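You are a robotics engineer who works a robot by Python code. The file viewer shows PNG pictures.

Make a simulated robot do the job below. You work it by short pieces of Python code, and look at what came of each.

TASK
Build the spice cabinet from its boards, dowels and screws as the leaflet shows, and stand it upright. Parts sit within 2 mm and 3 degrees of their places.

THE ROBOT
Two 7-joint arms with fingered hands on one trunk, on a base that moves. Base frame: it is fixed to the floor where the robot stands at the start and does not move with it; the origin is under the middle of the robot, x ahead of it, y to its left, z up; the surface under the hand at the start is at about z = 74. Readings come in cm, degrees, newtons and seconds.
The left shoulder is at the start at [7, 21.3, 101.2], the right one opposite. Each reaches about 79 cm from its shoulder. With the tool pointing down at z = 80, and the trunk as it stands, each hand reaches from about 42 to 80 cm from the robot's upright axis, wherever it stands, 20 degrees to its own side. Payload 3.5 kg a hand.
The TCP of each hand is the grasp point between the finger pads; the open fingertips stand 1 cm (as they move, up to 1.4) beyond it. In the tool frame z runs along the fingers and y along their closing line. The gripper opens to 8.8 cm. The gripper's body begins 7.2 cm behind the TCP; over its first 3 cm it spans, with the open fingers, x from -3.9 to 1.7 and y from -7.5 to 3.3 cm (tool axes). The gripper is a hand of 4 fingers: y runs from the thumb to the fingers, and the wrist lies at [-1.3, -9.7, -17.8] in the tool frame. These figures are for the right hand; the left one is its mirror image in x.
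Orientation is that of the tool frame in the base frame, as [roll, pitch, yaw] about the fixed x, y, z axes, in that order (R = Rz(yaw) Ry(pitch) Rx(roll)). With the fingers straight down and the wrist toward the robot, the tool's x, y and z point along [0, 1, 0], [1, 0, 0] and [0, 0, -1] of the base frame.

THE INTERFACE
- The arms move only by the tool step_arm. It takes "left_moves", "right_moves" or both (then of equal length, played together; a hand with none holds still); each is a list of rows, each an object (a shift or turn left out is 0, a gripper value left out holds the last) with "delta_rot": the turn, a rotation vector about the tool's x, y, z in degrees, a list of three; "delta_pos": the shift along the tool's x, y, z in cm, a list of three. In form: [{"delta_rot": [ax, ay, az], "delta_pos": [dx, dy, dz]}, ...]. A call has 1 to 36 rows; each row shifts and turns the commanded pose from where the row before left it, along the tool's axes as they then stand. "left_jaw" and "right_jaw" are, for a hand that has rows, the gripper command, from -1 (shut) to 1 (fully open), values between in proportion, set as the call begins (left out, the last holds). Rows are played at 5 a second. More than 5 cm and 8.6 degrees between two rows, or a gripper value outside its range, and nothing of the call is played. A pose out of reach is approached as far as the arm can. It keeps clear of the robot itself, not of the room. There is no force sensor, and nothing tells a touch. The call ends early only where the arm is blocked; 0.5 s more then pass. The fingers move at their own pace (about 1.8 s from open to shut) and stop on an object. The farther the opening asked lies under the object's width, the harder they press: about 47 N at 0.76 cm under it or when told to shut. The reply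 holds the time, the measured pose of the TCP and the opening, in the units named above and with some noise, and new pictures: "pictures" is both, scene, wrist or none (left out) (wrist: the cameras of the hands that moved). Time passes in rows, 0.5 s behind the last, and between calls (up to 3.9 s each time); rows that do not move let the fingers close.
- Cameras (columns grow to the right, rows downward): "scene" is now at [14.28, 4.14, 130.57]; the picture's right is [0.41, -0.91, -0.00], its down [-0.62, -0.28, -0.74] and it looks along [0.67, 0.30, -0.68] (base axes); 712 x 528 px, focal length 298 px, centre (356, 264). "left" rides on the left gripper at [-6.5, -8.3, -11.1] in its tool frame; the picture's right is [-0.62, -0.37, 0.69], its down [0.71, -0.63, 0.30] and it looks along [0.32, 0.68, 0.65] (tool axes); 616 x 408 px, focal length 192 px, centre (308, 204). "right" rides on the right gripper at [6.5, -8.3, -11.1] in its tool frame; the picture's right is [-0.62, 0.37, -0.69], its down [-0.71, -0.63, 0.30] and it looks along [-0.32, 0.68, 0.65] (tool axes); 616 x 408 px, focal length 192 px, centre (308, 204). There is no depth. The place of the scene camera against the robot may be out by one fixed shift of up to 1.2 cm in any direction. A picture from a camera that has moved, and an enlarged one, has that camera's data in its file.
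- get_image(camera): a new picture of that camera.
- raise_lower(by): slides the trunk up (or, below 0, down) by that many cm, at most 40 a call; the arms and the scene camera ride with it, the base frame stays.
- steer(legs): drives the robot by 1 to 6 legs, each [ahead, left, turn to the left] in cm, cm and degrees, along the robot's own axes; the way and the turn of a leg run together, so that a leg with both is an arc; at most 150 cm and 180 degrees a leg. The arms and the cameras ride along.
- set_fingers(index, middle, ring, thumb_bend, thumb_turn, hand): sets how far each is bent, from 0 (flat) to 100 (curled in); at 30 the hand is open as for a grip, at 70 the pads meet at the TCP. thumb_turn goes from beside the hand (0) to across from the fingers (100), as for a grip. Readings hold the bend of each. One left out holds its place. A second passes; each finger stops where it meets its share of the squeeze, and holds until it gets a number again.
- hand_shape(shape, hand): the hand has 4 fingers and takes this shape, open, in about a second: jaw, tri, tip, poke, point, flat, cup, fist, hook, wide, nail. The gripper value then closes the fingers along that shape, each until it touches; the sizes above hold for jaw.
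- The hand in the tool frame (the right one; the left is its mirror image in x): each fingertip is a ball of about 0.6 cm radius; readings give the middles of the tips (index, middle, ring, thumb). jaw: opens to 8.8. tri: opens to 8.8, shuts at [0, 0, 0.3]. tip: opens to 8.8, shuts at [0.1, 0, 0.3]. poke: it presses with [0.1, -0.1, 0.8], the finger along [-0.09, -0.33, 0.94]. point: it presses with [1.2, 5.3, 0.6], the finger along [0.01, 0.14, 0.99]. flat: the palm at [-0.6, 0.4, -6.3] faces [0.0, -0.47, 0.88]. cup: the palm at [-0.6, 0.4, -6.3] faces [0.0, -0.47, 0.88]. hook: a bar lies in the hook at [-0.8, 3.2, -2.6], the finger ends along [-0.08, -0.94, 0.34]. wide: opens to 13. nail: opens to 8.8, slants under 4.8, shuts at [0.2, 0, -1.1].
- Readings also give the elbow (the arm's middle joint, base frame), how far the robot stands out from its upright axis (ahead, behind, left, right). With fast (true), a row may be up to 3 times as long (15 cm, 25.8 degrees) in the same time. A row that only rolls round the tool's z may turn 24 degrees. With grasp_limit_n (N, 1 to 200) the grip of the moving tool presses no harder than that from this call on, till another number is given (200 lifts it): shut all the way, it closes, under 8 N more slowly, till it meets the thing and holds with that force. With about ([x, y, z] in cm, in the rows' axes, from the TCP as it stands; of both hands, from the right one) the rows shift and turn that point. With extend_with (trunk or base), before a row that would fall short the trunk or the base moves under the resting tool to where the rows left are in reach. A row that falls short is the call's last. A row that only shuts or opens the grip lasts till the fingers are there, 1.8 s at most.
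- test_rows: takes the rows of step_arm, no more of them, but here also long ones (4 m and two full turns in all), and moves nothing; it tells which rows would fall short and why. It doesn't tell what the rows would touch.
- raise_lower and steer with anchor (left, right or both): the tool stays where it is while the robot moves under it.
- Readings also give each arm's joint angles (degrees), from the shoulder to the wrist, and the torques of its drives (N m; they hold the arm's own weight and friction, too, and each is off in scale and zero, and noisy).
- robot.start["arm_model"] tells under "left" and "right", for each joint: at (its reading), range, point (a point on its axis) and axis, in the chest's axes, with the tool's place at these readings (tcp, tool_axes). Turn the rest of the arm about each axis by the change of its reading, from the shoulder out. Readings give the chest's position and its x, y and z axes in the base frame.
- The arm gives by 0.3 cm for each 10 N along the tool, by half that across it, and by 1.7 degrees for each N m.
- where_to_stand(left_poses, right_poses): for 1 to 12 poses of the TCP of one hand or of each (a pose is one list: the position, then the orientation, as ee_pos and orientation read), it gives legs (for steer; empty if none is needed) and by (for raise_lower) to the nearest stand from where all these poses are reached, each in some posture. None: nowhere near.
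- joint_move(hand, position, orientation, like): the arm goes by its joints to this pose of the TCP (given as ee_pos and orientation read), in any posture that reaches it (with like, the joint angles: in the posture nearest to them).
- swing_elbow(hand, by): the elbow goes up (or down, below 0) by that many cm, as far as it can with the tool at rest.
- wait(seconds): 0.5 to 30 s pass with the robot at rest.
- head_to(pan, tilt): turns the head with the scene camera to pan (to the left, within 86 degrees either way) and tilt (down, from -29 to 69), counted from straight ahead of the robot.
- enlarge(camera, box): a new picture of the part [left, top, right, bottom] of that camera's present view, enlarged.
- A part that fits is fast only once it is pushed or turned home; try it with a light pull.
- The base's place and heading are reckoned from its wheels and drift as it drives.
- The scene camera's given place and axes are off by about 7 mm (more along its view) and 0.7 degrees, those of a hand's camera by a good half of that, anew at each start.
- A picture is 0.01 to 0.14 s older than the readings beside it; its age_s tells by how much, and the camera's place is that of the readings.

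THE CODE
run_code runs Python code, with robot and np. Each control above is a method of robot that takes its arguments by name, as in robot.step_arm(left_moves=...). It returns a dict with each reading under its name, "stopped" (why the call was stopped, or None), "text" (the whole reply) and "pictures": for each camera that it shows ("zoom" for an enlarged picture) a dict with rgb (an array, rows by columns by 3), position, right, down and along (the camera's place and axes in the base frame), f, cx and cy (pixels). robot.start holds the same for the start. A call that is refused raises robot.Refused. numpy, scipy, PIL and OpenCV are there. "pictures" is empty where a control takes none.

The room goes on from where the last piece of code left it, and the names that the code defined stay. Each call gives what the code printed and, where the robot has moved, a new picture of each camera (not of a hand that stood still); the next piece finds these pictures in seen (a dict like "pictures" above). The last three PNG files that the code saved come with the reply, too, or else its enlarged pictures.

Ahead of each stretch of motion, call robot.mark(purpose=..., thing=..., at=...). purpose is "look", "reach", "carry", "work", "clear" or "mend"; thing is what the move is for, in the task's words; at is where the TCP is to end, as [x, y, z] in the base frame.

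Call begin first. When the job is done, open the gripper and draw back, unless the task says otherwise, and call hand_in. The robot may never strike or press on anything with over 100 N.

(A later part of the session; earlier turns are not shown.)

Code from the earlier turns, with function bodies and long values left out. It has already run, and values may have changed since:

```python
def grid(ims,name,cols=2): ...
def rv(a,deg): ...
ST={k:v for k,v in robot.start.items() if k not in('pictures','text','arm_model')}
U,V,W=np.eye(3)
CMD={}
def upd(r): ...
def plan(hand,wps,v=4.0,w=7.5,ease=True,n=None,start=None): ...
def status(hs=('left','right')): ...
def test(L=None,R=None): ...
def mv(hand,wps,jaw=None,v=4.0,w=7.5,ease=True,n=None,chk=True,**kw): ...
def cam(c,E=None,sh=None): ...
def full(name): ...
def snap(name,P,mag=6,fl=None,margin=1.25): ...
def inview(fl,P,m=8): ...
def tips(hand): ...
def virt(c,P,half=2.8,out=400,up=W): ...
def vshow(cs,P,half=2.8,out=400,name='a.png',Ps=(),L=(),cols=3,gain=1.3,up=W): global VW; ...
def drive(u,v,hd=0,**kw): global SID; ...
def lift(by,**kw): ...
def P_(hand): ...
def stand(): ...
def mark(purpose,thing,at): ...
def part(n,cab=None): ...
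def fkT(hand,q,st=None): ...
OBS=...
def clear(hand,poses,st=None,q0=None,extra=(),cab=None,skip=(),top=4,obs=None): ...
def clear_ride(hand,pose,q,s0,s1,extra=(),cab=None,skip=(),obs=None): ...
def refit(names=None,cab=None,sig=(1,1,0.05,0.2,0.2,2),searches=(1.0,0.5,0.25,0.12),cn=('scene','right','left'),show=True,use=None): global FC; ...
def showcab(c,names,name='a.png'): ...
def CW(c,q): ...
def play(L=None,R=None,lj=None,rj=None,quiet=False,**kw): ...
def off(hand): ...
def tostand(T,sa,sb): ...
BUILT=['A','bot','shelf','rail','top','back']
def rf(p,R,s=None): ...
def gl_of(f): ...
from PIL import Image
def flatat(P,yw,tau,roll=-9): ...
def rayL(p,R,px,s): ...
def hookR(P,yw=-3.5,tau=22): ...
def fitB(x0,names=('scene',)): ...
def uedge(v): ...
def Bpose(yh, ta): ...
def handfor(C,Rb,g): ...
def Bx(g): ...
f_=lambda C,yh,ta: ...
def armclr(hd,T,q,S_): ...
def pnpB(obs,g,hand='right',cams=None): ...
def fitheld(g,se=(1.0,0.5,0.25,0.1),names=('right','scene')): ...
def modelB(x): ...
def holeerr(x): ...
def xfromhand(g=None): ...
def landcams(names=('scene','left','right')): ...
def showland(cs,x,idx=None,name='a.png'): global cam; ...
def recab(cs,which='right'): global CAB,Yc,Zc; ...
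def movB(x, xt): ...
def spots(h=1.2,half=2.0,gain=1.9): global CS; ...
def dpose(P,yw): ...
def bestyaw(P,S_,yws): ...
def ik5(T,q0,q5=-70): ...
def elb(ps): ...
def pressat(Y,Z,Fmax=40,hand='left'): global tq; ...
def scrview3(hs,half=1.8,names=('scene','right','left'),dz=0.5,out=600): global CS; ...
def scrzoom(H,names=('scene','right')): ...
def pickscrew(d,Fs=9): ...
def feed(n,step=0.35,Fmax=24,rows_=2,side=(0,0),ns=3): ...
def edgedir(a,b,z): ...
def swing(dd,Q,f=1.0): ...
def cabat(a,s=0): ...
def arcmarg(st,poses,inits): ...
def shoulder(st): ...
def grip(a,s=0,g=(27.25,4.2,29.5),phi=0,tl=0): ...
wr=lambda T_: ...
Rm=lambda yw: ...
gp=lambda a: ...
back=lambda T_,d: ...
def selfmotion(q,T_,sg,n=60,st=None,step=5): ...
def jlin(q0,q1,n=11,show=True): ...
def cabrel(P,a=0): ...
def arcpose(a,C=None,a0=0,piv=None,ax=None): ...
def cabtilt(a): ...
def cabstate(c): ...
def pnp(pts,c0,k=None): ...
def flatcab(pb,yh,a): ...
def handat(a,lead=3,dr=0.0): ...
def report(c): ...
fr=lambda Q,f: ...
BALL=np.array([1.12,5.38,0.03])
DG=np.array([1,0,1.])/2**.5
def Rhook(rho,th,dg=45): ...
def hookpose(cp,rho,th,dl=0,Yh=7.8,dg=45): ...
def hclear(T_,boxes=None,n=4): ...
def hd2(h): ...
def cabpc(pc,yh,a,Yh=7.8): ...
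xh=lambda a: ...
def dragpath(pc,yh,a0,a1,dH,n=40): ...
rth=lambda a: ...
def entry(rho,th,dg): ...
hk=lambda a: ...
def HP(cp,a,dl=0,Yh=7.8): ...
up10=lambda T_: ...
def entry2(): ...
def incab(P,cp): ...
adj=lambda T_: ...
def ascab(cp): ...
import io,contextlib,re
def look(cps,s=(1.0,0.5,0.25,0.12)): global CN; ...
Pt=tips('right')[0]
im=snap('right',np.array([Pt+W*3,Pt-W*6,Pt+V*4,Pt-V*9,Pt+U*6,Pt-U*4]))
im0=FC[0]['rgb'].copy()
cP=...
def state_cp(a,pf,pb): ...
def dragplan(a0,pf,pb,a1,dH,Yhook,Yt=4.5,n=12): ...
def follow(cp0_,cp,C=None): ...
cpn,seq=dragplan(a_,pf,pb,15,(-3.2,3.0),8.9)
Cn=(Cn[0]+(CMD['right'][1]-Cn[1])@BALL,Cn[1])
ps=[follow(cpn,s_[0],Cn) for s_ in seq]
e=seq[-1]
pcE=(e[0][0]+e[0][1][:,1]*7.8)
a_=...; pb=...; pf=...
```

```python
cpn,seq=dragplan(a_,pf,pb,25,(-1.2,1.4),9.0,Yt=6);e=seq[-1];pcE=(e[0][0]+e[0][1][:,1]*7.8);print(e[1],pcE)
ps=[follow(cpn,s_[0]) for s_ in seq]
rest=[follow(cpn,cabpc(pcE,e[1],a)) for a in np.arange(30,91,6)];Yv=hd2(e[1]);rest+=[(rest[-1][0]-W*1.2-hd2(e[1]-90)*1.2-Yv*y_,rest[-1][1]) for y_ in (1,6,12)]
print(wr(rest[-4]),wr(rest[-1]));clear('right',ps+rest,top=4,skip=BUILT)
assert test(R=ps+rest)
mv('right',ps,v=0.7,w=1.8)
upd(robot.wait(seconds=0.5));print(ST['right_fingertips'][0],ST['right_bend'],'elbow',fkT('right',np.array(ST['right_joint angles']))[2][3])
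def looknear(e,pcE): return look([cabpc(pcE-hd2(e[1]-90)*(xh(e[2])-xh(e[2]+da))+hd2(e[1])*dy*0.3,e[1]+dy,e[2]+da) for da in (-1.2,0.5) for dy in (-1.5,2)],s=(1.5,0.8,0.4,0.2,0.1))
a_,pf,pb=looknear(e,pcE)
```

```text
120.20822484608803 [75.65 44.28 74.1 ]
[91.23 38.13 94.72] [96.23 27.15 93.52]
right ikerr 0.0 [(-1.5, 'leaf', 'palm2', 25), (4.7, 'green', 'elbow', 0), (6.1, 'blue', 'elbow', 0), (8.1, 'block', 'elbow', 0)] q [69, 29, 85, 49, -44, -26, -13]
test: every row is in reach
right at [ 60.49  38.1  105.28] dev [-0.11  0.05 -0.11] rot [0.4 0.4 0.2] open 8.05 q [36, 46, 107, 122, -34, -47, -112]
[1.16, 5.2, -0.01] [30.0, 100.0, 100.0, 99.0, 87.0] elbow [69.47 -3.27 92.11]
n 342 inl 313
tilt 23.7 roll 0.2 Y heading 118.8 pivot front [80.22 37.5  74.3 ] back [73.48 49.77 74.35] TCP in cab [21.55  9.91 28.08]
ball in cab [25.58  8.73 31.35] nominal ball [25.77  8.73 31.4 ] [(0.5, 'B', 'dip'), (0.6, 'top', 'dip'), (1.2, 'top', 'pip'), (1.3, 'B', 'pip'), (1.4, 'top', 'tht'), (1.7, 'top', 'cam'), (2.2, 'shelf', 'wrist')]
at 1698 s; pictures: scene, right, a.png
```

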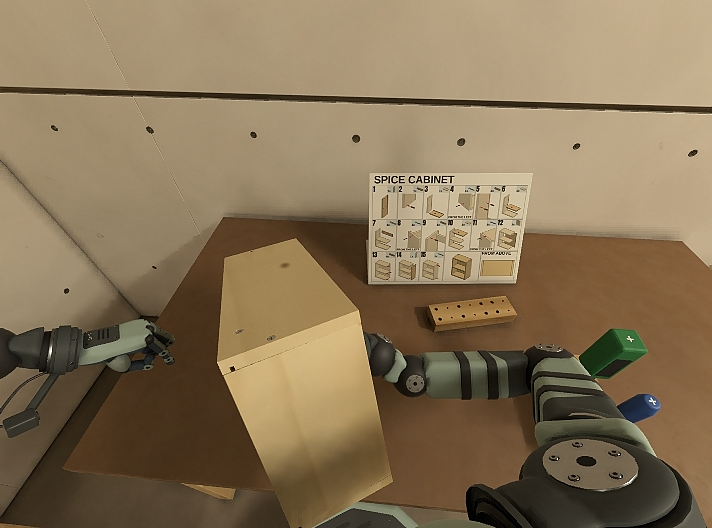

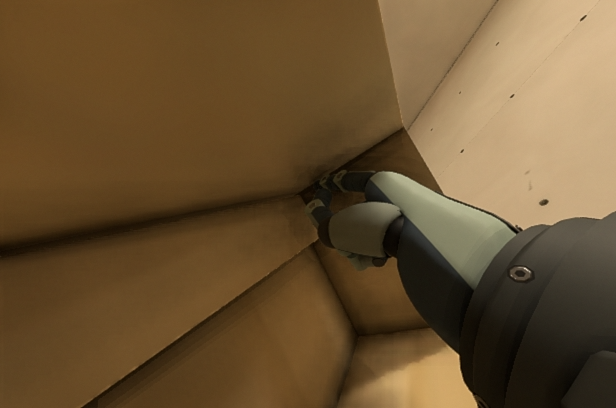

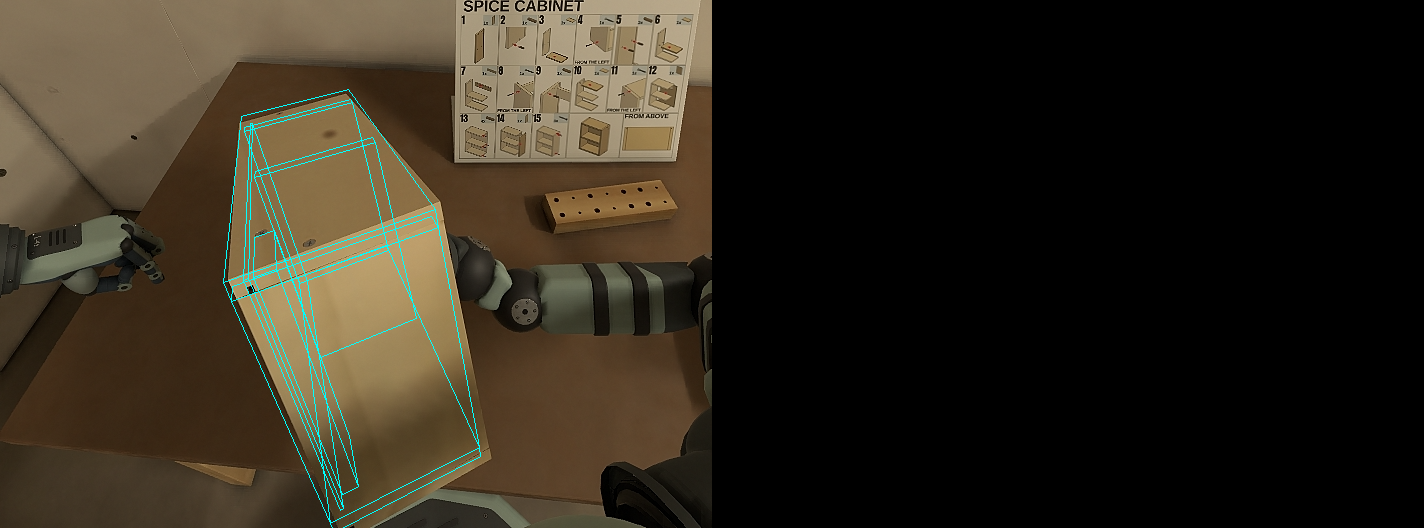

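```python
upd(robot.wait(seconds=0.5));print(ST['right_fingertips'][0])
pcE=pf+(pb-pf)*7.8/14;a_,pf,pb=looknear((None,118.8,25),pcE-hd2(28.8)*0.8)
cpn,yh=state_cp(a_,pf,pb);pcN=cpn[0]+cpn[1][:,1]*7.8
def arcto(a1,step=2.5,inset=0.0,dro=0.0):
    n=int(np.ceil((a1-a_)/step));out=[]
    for t in np.linspace(0,1,n+1)[1:]:
        cp=cabpc(pcN,yh,a_+(a1-a_)*t);p_,R_=follow(cpn,cp);R2=rv(cp[1][:,1],-dro*t+1e-9)@R_
        out.append((p_+(R_-R2)@BALL-cp[1]@DG*inset*t,R2))
    return out
assert abs(a_-25)<3.5
ps=arcto(45,inset=0.25,dro=2)
mv('right',ps,v=1.4,w=2.2)
upd(robot.wait(seconds=0.5));print(ST['right_fingertips'][0],ST['right_bend'])
a_,pf,pb=look([cabpc(pcN-hd2(yh-90)*ds,yh+dy,45+da) for da,ds in ((-1.5,0),(1,0.8)) for dy in (-1,2)],s=(1.5,0.8,0.4,0.2,0.1))
```

```text
[1.27, 5.64, 0.0]
n 349 inl 314
tilt 25.5 roll 0.2 Y heading 120.4 pivot front [79.17 37.11 74.3 ] back [72.07 49.18 74.35] TCP in cab [21.38 10.26 27.59]
ball in cab [25.62  9.02 31.32] nominal ball [25.47  9.1  31.08] [(0.8, 'B', 'dip'), (0.9, 'top', 'dip'), (1.5, 'top', 'pip'), (1.6, 'B', 'pip'), (1.7, 'shelf', 'wrist'), (1.7, 'top', 'tht'), (2.1, 'rail', 'pip2')]
right at [ 70.41  43.99 108.84] dev [-0.15  0.08  0.32] rot [0.2 0.3 0.5] open 8.05 q [41, 38, 117, 110, -31, -33, -89]
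[1.16, 5.31, -0.28] [30.0, 100.0, 100.0, 99.0, 87.0]
n 224 inl 184
tilt 44.0 roll 0.3 Y heading 120.4 pivot front [79.15 37.17 74.24] back [72.06 49.24 74.31] TCP in cab [22.02 10.48 26.97]
ball in cab [25.94  9.1  30.49] nominal ball [26.08  9.39 30.52] [(0.2, 'B', 'dip'), (1.0, 'B', 'pip'), (1.3, 'shelf', 'wrist'), (1.4, 'top', 'dip'), (1.5, 'shelf', 'flange'), (1.7, 'B', 'mcp3'), (2.0, 'B', 'mcp2')]
at 1702 s; pictures: scene, right, a.png
```

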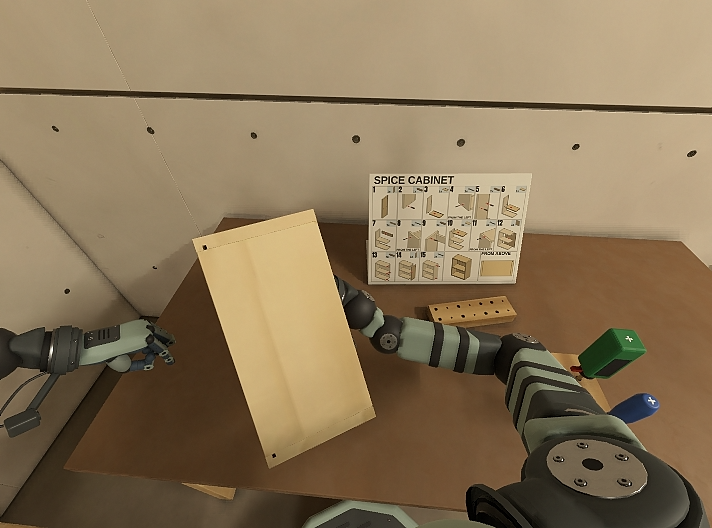

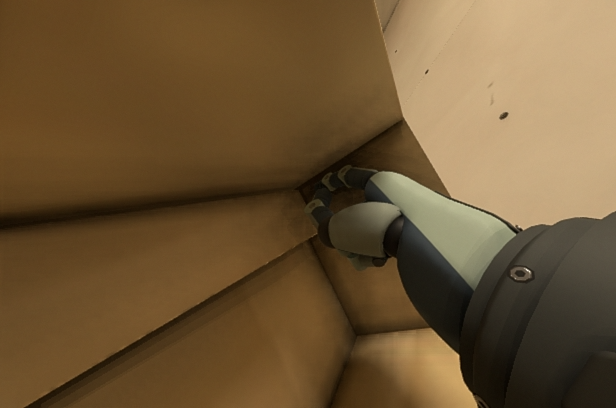

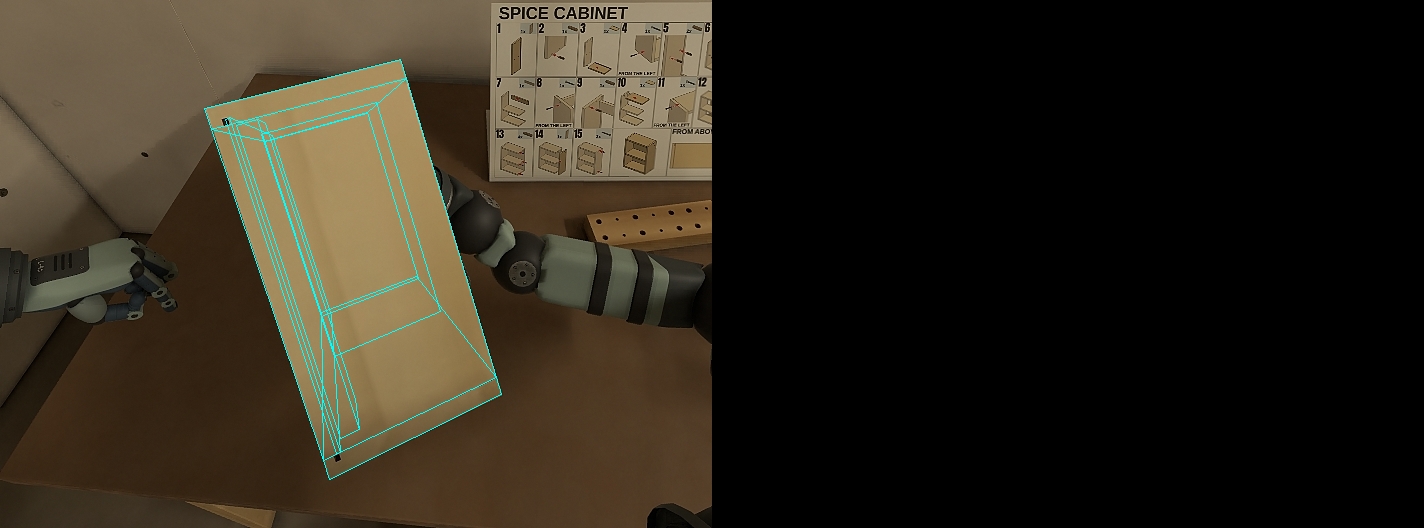

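```python
cpn,yh=state_cp(a_,pf,pb);pcN=cpn[0]+cpn[1][:,1]*7.8
def arcto2(a1,shift,step=2.0,dro=0.0,fr_=0.35):
    n=int(np.ceil((a1-a_)/step));out=[]
    for t in np.linspace(0,1,n+1)[1:]:
        cp=cabpc(pcN,yh,a_+(a1-a_)*t);p_,R_=follow(cpn,cp);R2=rv(cp[1][:,1],-dro*t+1e-9)@R_
        out.append((p_+(R_-R2)@BALL+cp[1]@np.array(shift,float)*min(1,t/fr_),R2))
    return out
ps=arcto2(66,(-0.45,0,0.8))
mv('right',ps,v=1.0,w=1.6)
upd(robot.wait(seconds=0.5));print(ST['right_fingertips'][0],ST['right_bend'])
a_,pf,pb=look([cabpc(pcN-hd2(yh-90)*ds,yh+dy,66+da) for da,ds in ((-1,0),(1.5,0)) for dy in (-1,2)],s=(1.5,0.8,0.4,0.2,0.1))
```

```text
right at [ 81.26  50.32 107.98] dev [-0.04  0.1  -0.08] rot [-0.3  0.7  0.5] open 8.05 q [48, 30, 121, 92, -23, -22, -68]
[1.22, 5.2, 0.06] [30.0, 100.0, 100.0, 99.0, 87.0]
n 358 inl 324
tilt 67.2 roll 0.2 Y heading 120.4 pivot front [79.16 37.12 74.24] back [72.08 49.2  74.29] TCP in cab [20.89 10.42 27.79]
ball in cab [24.71  9.4  31.39] nominal ball [24.91  9.33 31.38] [(0.6, 'top', 'dip'), (1.2, 'top', 'pip'), (1.4, 'B', 'dip'), (1.5, 'top', 'tht'), (1.7, 'shelf', 'wrist'), (2.0, 'rail', 'pip2'), (2.1, 'B', 'pip')]
at 1706 s; pictures: scene, right, a.png
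```

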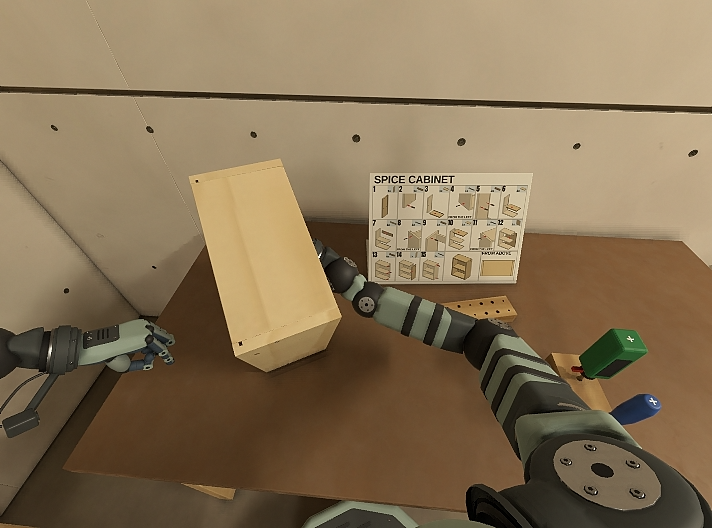

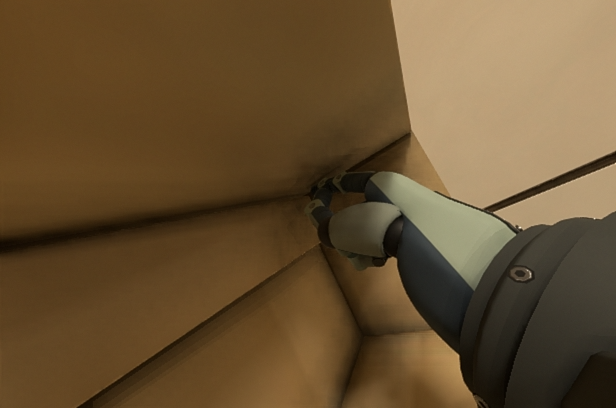

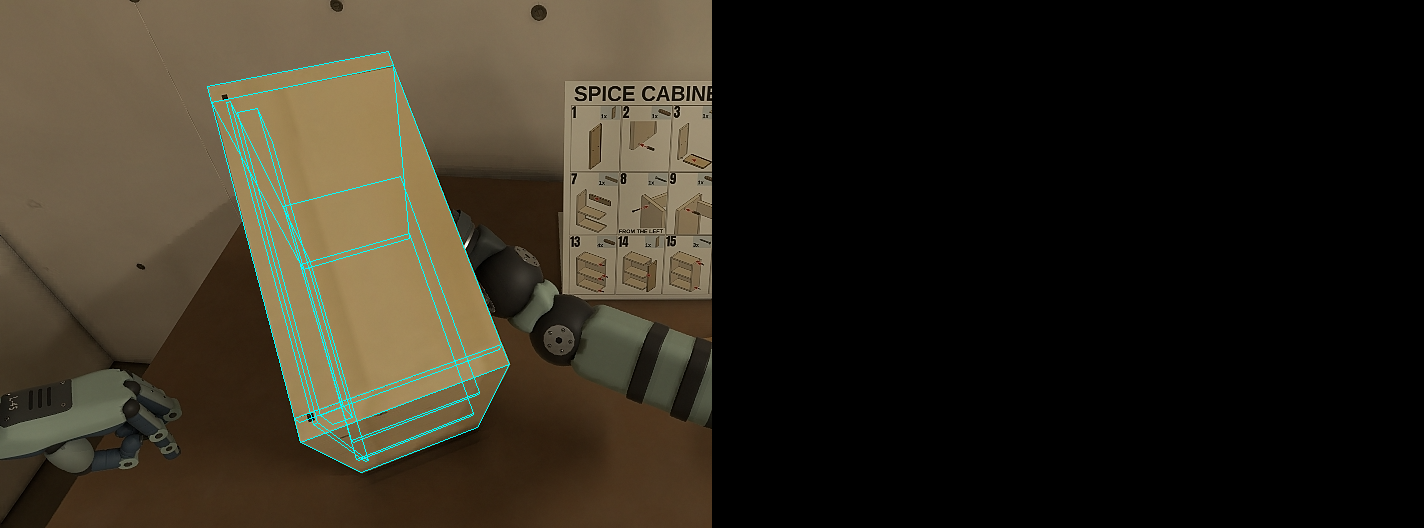

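```python
cpn,yh=state_cp(a_,pf,pb);pcN=cpn[0]+cpn[1][:,1]*7.8
ps=arcto2(86,(0.2,0,0),step=1.9)
a0_=a_;tail=[]
for a in (87,88,88.7,89.4,90,90.5):
    cp=cabpc(pcN,yh,a);p_,R_=follow(cpn,cp);tail.append((p_+cp[1]@np.array([0.2,0,0]),R_))
tail+=[(tail[-1][0]-W*z_,tail[-1][1]) for z_ in (0.25,0.5,0.8)]
assert test(R=ps+tail)
play(R=[(CMD['right'][0]*0.6+ps[0][0]*0.4,ps[0][1])]+ps+tail)
upd(robot.wait(seconds=0.5));print(ST['right_fingertips'][0],ST['right_bend'])
a_,pf,pb=look([cabpc(pcN,yh,90)],s=(1.5,0.8,0.4,0.2,0.1))
```

```text
test: every row is in reach
right at [ 92.2   56.87 101.34] dev [-0.29  0.1   0.22] rot [-0.  -0.1  0.5] open 0.0 q [57, 17, 121, 57, -11, -26, -53]
[1.23, 5.32, -0.04] [29.0, 100.0, 100.0, 99.0, 87.0]
n 314 inl 268
tilt 89.9 roll 0.1 Y heading 120.7 pivot front [79.15 37.06 74.33] back [72.   49.1  74.35] TCP in cab [21.41 10.38 26.91]
ball in cab [25.3   9.25 30.57] nominal ball [25.42  9.3  30.51] [(0.9, 'B', 'dip'), (1.3, 'shelf', 'wrist'), (1.5, 'shelf', 'flange'), (1.5, 'top', 'dip'), (1.6, 'B', 'pip'), (2.0, 'top', 'pip'), (2.2, 'rail', 'pip2')]
at 1711 s; pictures: scene, right, a.png
```

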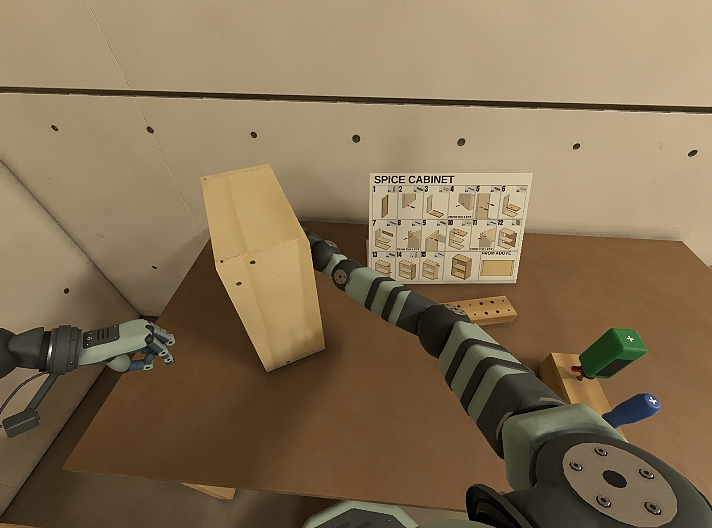

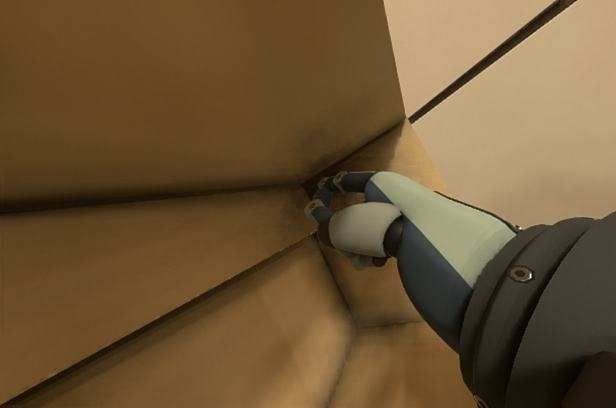

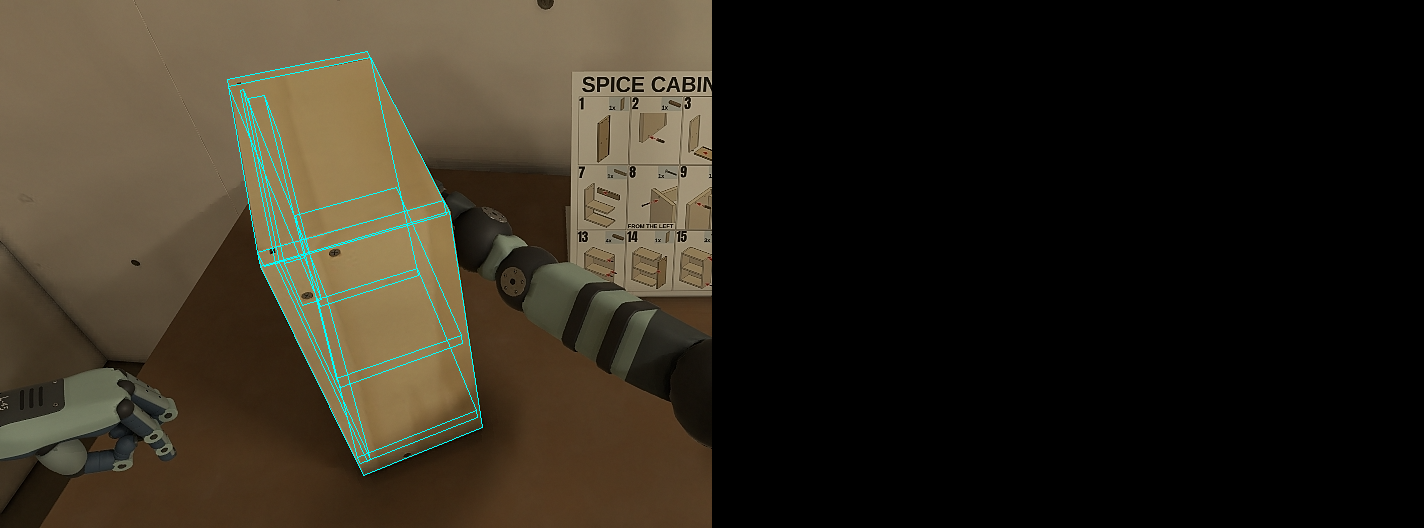

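```python
CAB=CN;Xn,Yn,Zn=CN[1].T;Yn=Yn*[1,1,0];Xn=Xn*[1,1,0];c,Rc=CMD['right'];bxU={n:part(n,CAB) for n in BUILT}
wps=[c-Yn*2-Xn*0.8,c-Yn*7-Xn*2,c-Yn*13-Xn*5,c-Yn*18-Xn*9+W*3]
ps=plan('right',wps,2.2);print([hclear((p_+off('right'),R_),bxU,1)[0] for p_,R_ in ps])
OBS['leaf']=(np.array([104.,-14,74]),np.eye(3),np.array([17.,44.5,26]))
clear('right',ps,top=5,skip=BUILT)
mark('clear','spice cabinet',wps[-1])
mv('right',wps,v=2.2)
print('elbow',fkT('right',np.array(ST['right_joint angles']))[2][3])
a_,pf,pb=look([(pf,CN[1])],s=(0.8,0.4,0.2,0.1))
```

```text
[(1.3, 'B', 'dip'), (1.5, 'top', 'dip'), (1.5, 'top', 'dip'), (1.4, 'top', 'dip'), (1.6, 'top', 'dip'), (2.6, 'top', 'dip'), (4.1, 'top', 'dip'), (5.5, 'top', 'dip'), (6.8, 'top', 'dip'), (8.0, 'top', 'dip'), (9.0, 'top', 'dip'), (9.3, 'top', 'pip2')]
right ikerr 0.0 [(3.5, 'leaf', 'palm', 8), (5.3, 'green', 'elbow', 11), (9.5, 'blue', 'elbow', 11), (12.8, 'rack', 'fore', 7), (14.4, 'table', 'wrist', 0)] q [73, 53, 79, 81, -46, -20, -19]
right at [ 93.76  36.88 104.32] dev [-0.18  0.18  0.2 ] rot [-0.  -0.1  0.5] open 0.0 q [48, 52, 124, 86, -16, -28, -38]
elbow [72.69 -4.2  97.85]
n 311 inl 259
tilt 89.9 roll 0.1 Y heading 120.7 pivot front [79.14 37.07 74.32] back [72.   49.11 74.34] TCP in cab [12.52 -7.57 29.99]
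ball in cab [16.41 -8.7  33.66] nominal ball [16.53 -8.65 33.6 ] [(9.3, 'top', 'dip'), (9.3, 'top', 'pip2'), (9.6, 'top', 'tht'), (10.2, 'top', 'th1'), (10.3, 'top', 'pip3'), (11.2, 'top', 'pip'), (11.8, 'top', 'th2')]
at 1714 s; pictures: scene, right, a.png
```

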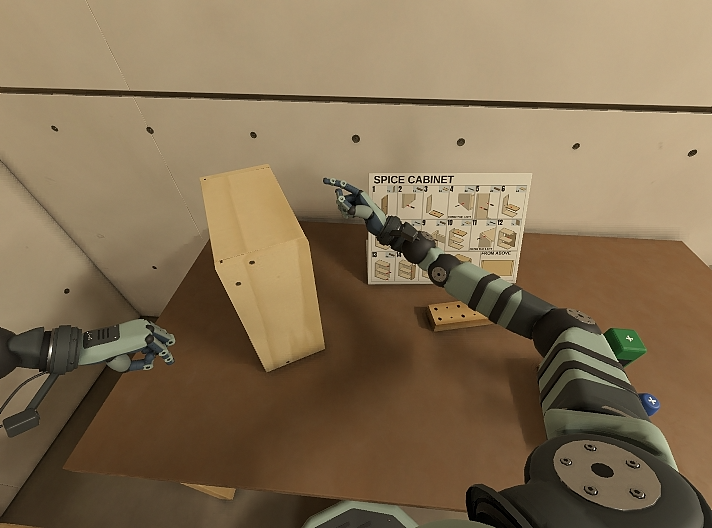

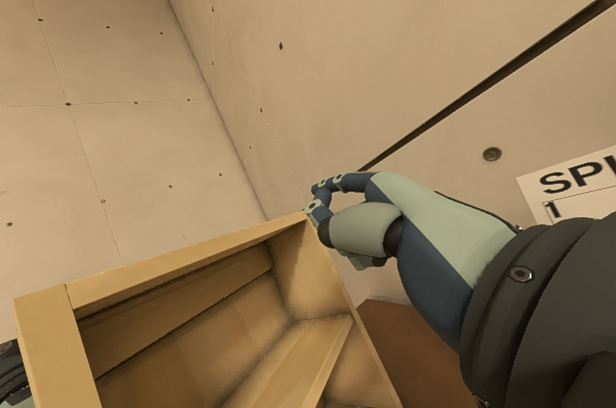

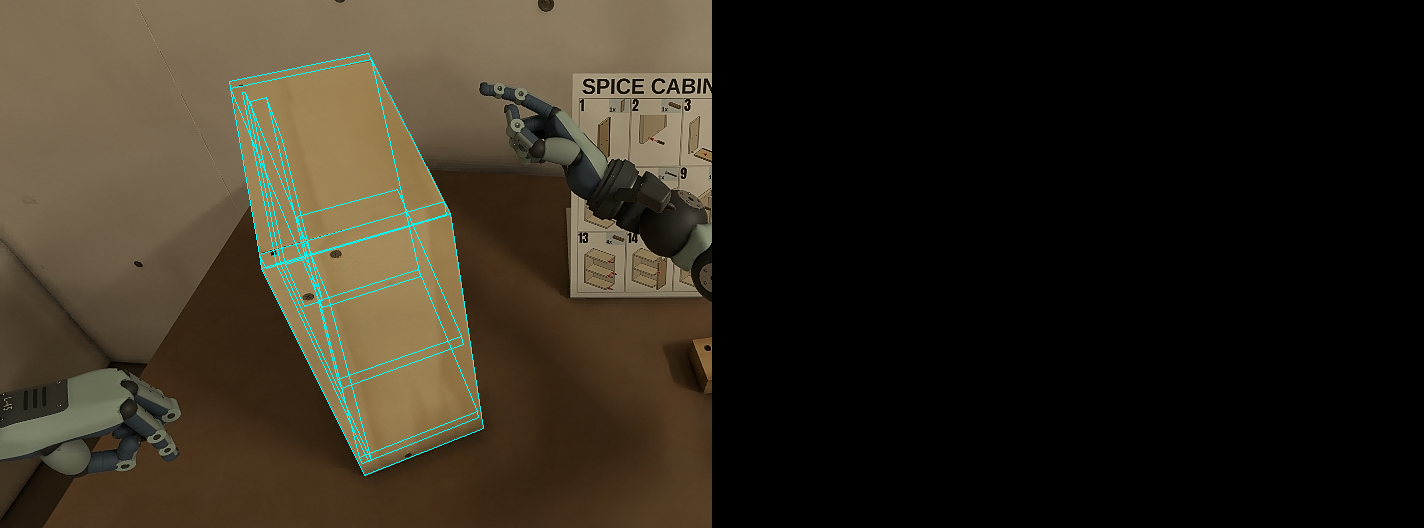

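```python
PS=[CW(CAB,(-1.5,8.4,33.25)),CW(CAB,(-1.5,11.9,30.1)),CW(CAB,(-1.5,8.9,0.75))]
box=lambda P_q,h:np.array([P_q+s_*h*e_ for e_ in (U,V,W) for s_ in (-1,1)])
PJ=[CW(CAB,(0,13,34)),CW(CAB,(0,1,34)),CW(CAB,(25,7,34))]
CS=[snap('scene',box(P_q,1.5)) for P_q in PS+PJ]
vshow(CS,PS+PJ,half=2.0,out=500,gain=1.7)
fl=full('left');PL=PS
CS2=[snap('left',box(P_q,1.5)) for P_q in PL if inview(fl,P_q,0)]
ims=[np.clip(virt(c_,P_q,1.5,400,W)['rgb']*1.7,0,255).astype(np.uint8) for c_,P_q in zip(CS2,[P_q for P_q in PL if inview(fl,P_q,0)])]
if ims: grid(ims+[fl['rgb']],'b.png',cols=3)
```

```text
at 1714 s; pictures: a.png, b.png
```

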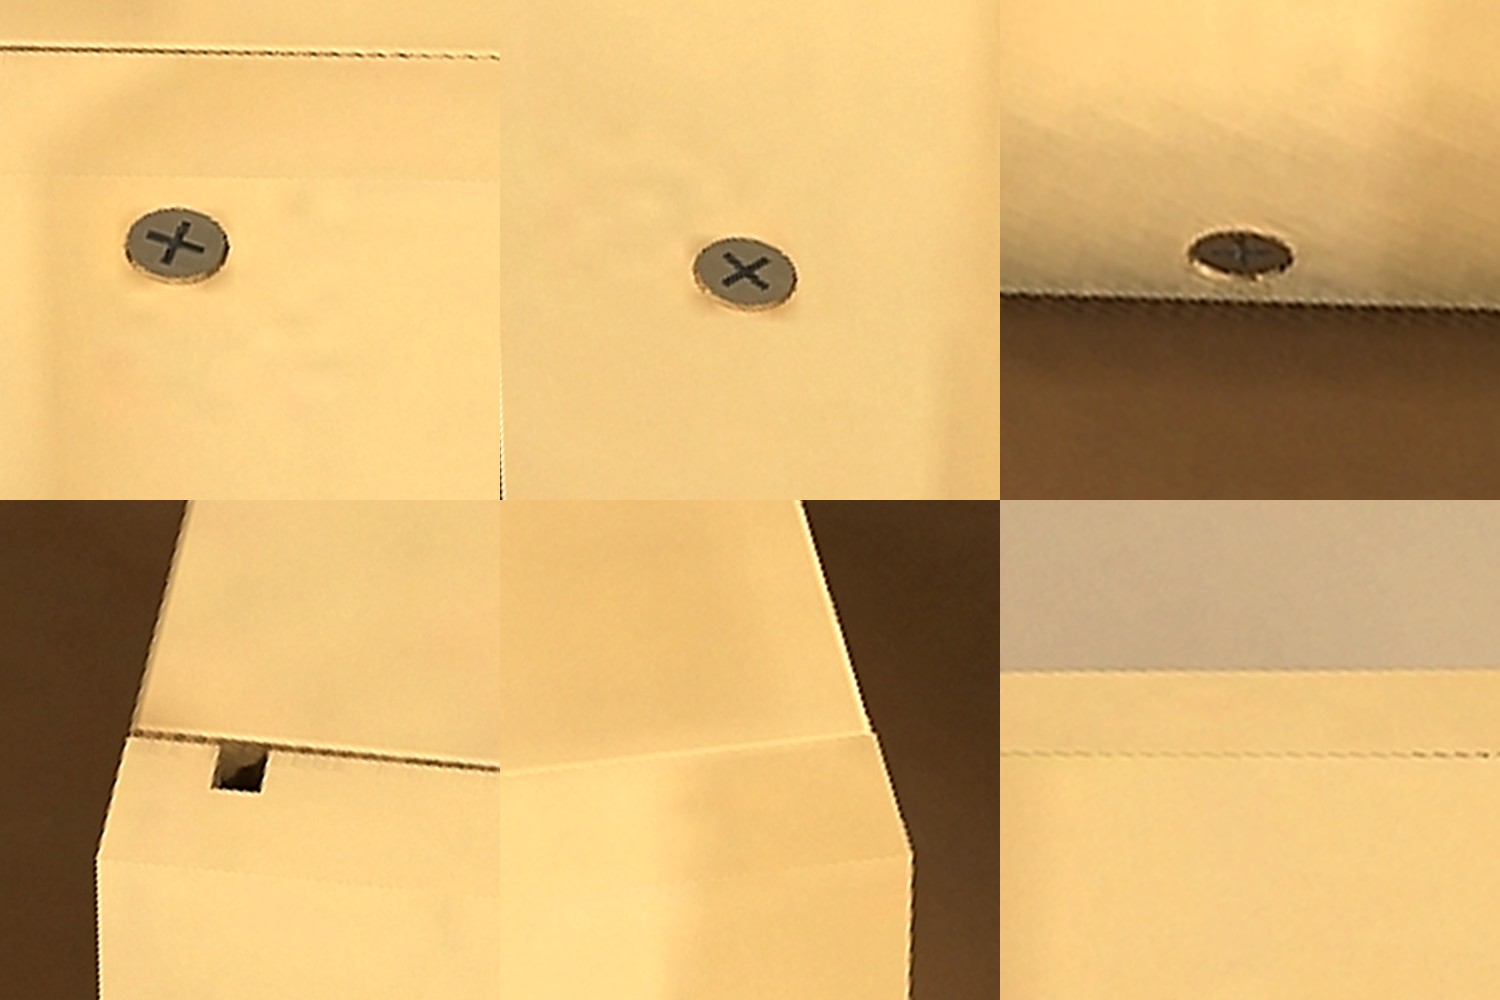

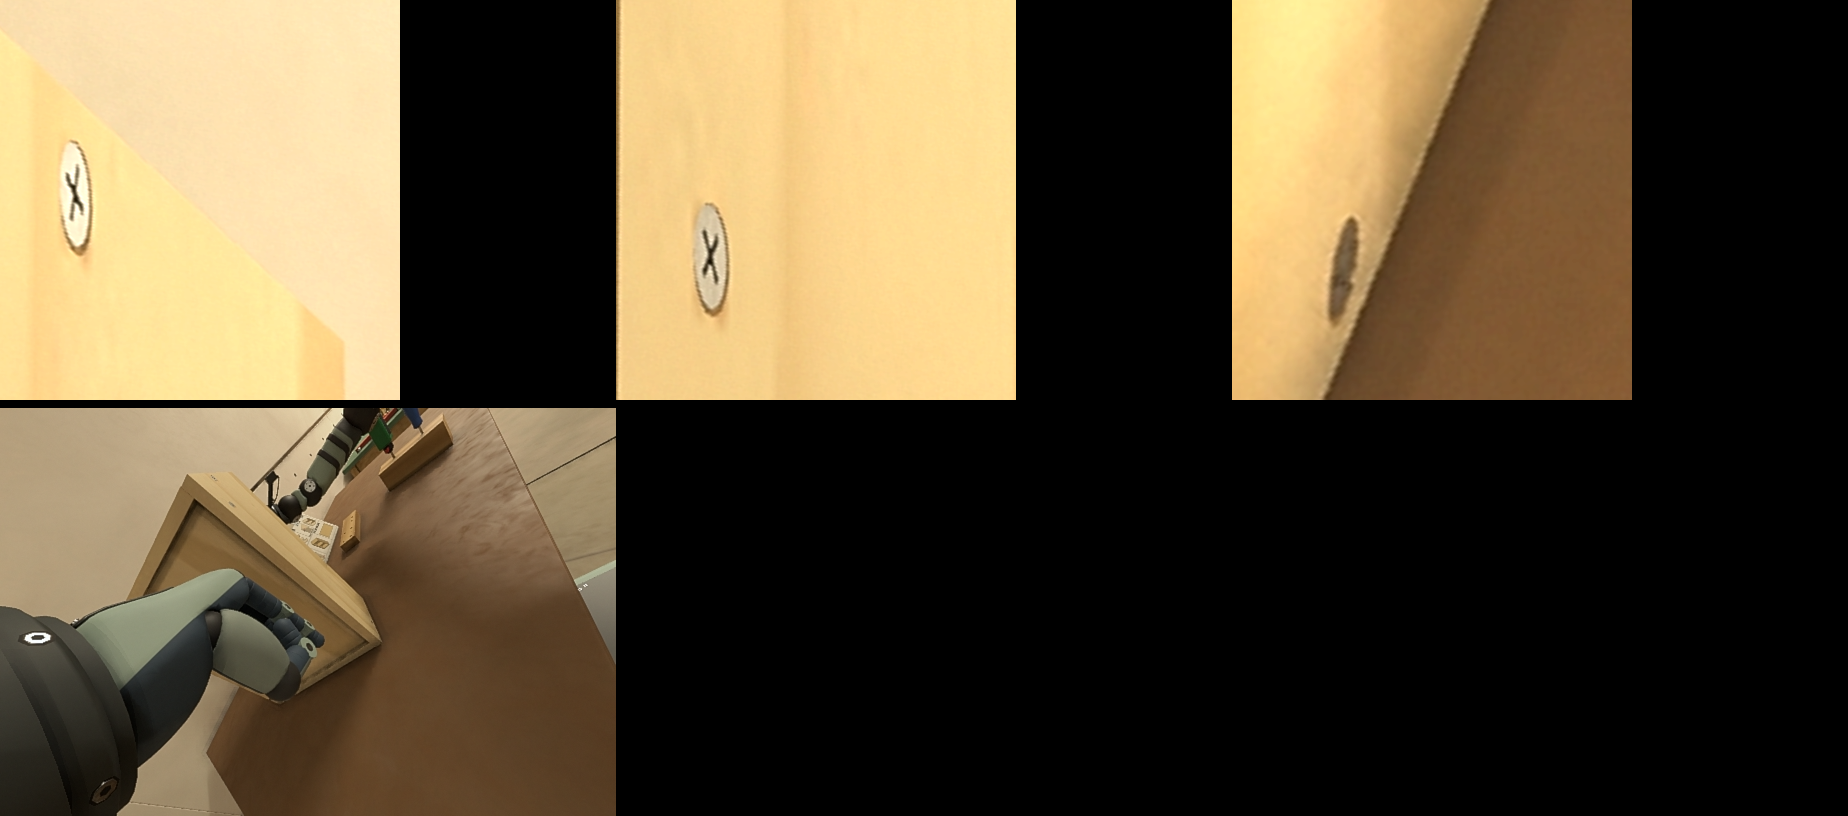

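```python
s0=stand();S3=(s0[0]-20*np.cos(np.radians(25)),s0[1]-20*np.sin(np.radians(25)),s0[2],s0[3]+14)
for hd_n in ('left','right'): clear_ride(hd_n,(P_(hd_n)[0]+W*14,P_(hd_n)[1]),np.array(ST[hd_n+'_joint angles']),s0[:3]+(S3[3],),S3)
mark('clear','spice cabinet',tostand(P_('right'),s0,S3)[0])
upd(robot.hand_shape(shape='jaw',hand='right'));upd(robot.hand_shape(shape='jaw',hand='left'))
lift(14);drive(*S3[:3])
status();print(ST['left_opening'],ST['right_opening'])
a_,pf,pb=look([(pf,CN[1])],s=(1.5,0.8,0.4,0.2,0.1))
Pd=np.array([72,-15,86.]);c_=snap('scene',box(Pd,12));Image.fromarray(c_['rgb']).save('b.png')
```

```text
left ride [(10.7, 'A', 'hand', 0), (10.7, 'top', 'hand', 0), (11.7, 'back', 'hand', 0), (12.4, 'rail', 'hand', 0)]
right ride [(10.0, 'A', 'hand', 9), (10.1, 'top', 'hand', 8), (10.3, 'green', 'elbow', 2), (10.9, 'leaf', 'wrist', 0)]
stand [ 32.    22.92  27.91 124.03] None
stand [ 13.68  14.7   28.21 123.9 ] None
left at [ 47.14  51.48 106.36] dev [ 0.29  0.17 -0.14] rot [0.1 0.1 0.2] open 8.13 q [132, 19, -16, 99, -66, -29, -66]
right at [ 75.86  28.46 118.33] dev [ 0.31 -0.33  0.16] rot [-0.1  0.   0.2] open 8.19 q [48, 52, 124, 86, -16, -28, -38]
8.13 8.19
n 323 inl 275
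tilt 89.9 roll 0.1 Y heading 120.8 pivot front [79.25 37.28 74.29] back [72.08 49.31 74.33] TCP in cab [-7.36 -5.73 44.06]
ball in cab [-3.63 -6.43 46.91] nominal ball [-3.34 -6.81 47.66] [(12.2, 'A', 'pip3'), (12.9, 'A', 'pip2'), (13.0, 'top', 'pip3'), (13.7, 'top', 'pip2'), (15.4, 'A', 'dip'), (15.4, 'A', 'mcp3'), (15.5, 'A', 'th1')]
at 1723 s; pictures: scene, right, left, a.png, b.png
```

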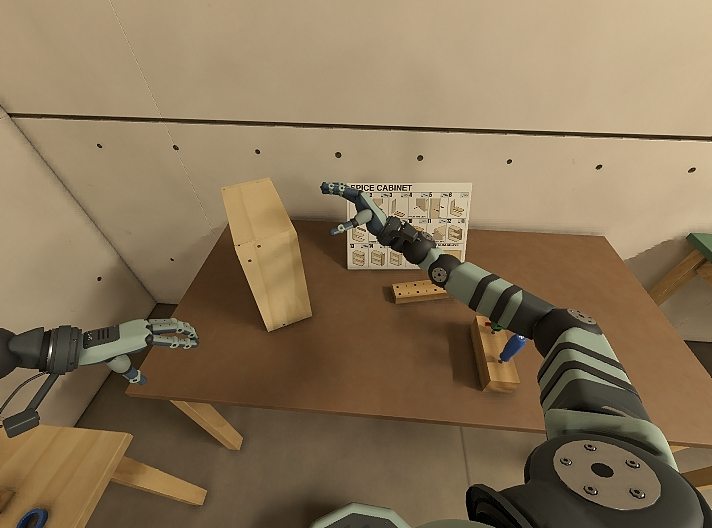

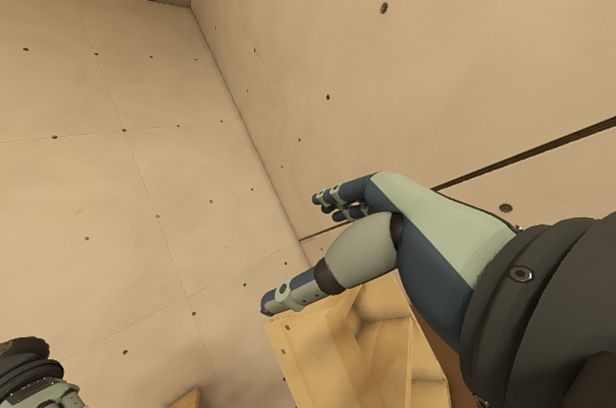

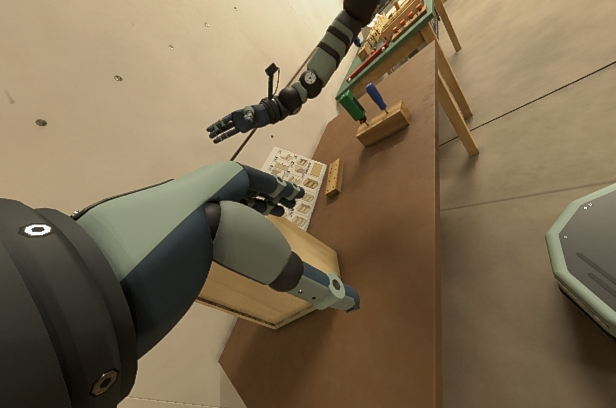

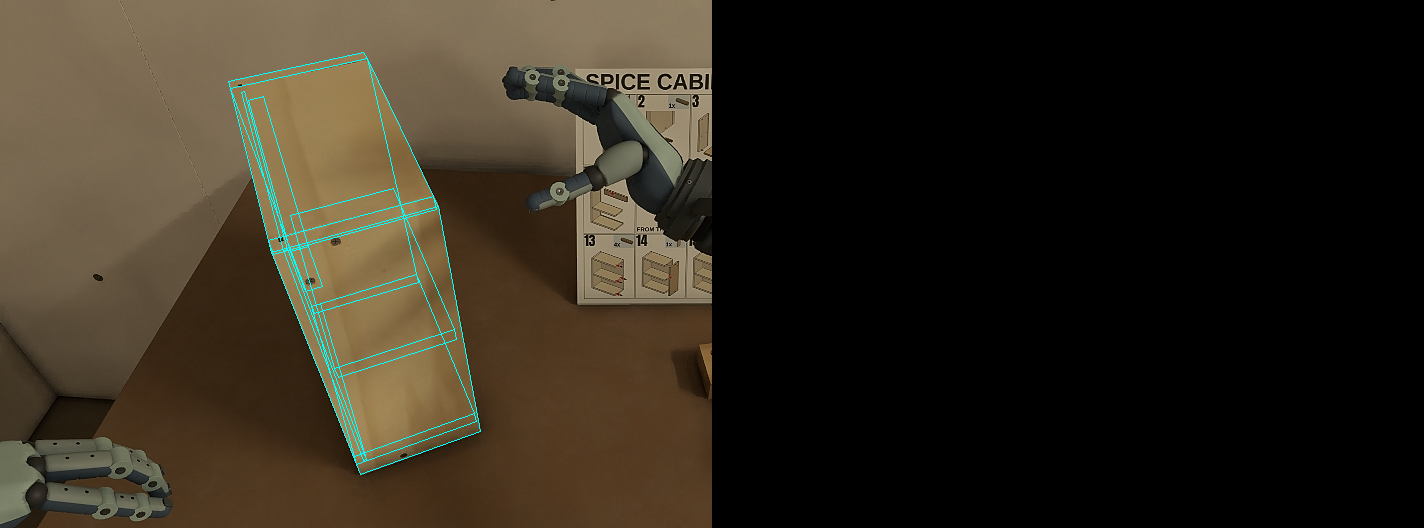

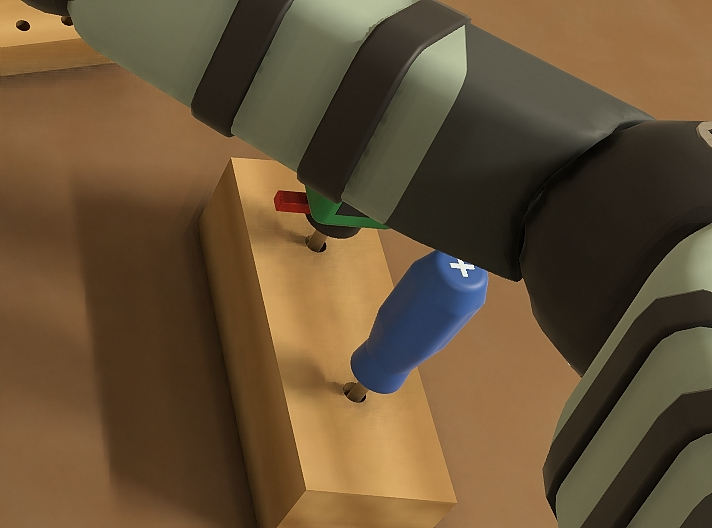

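Request:
hand_in()

```text
Handed in.
```

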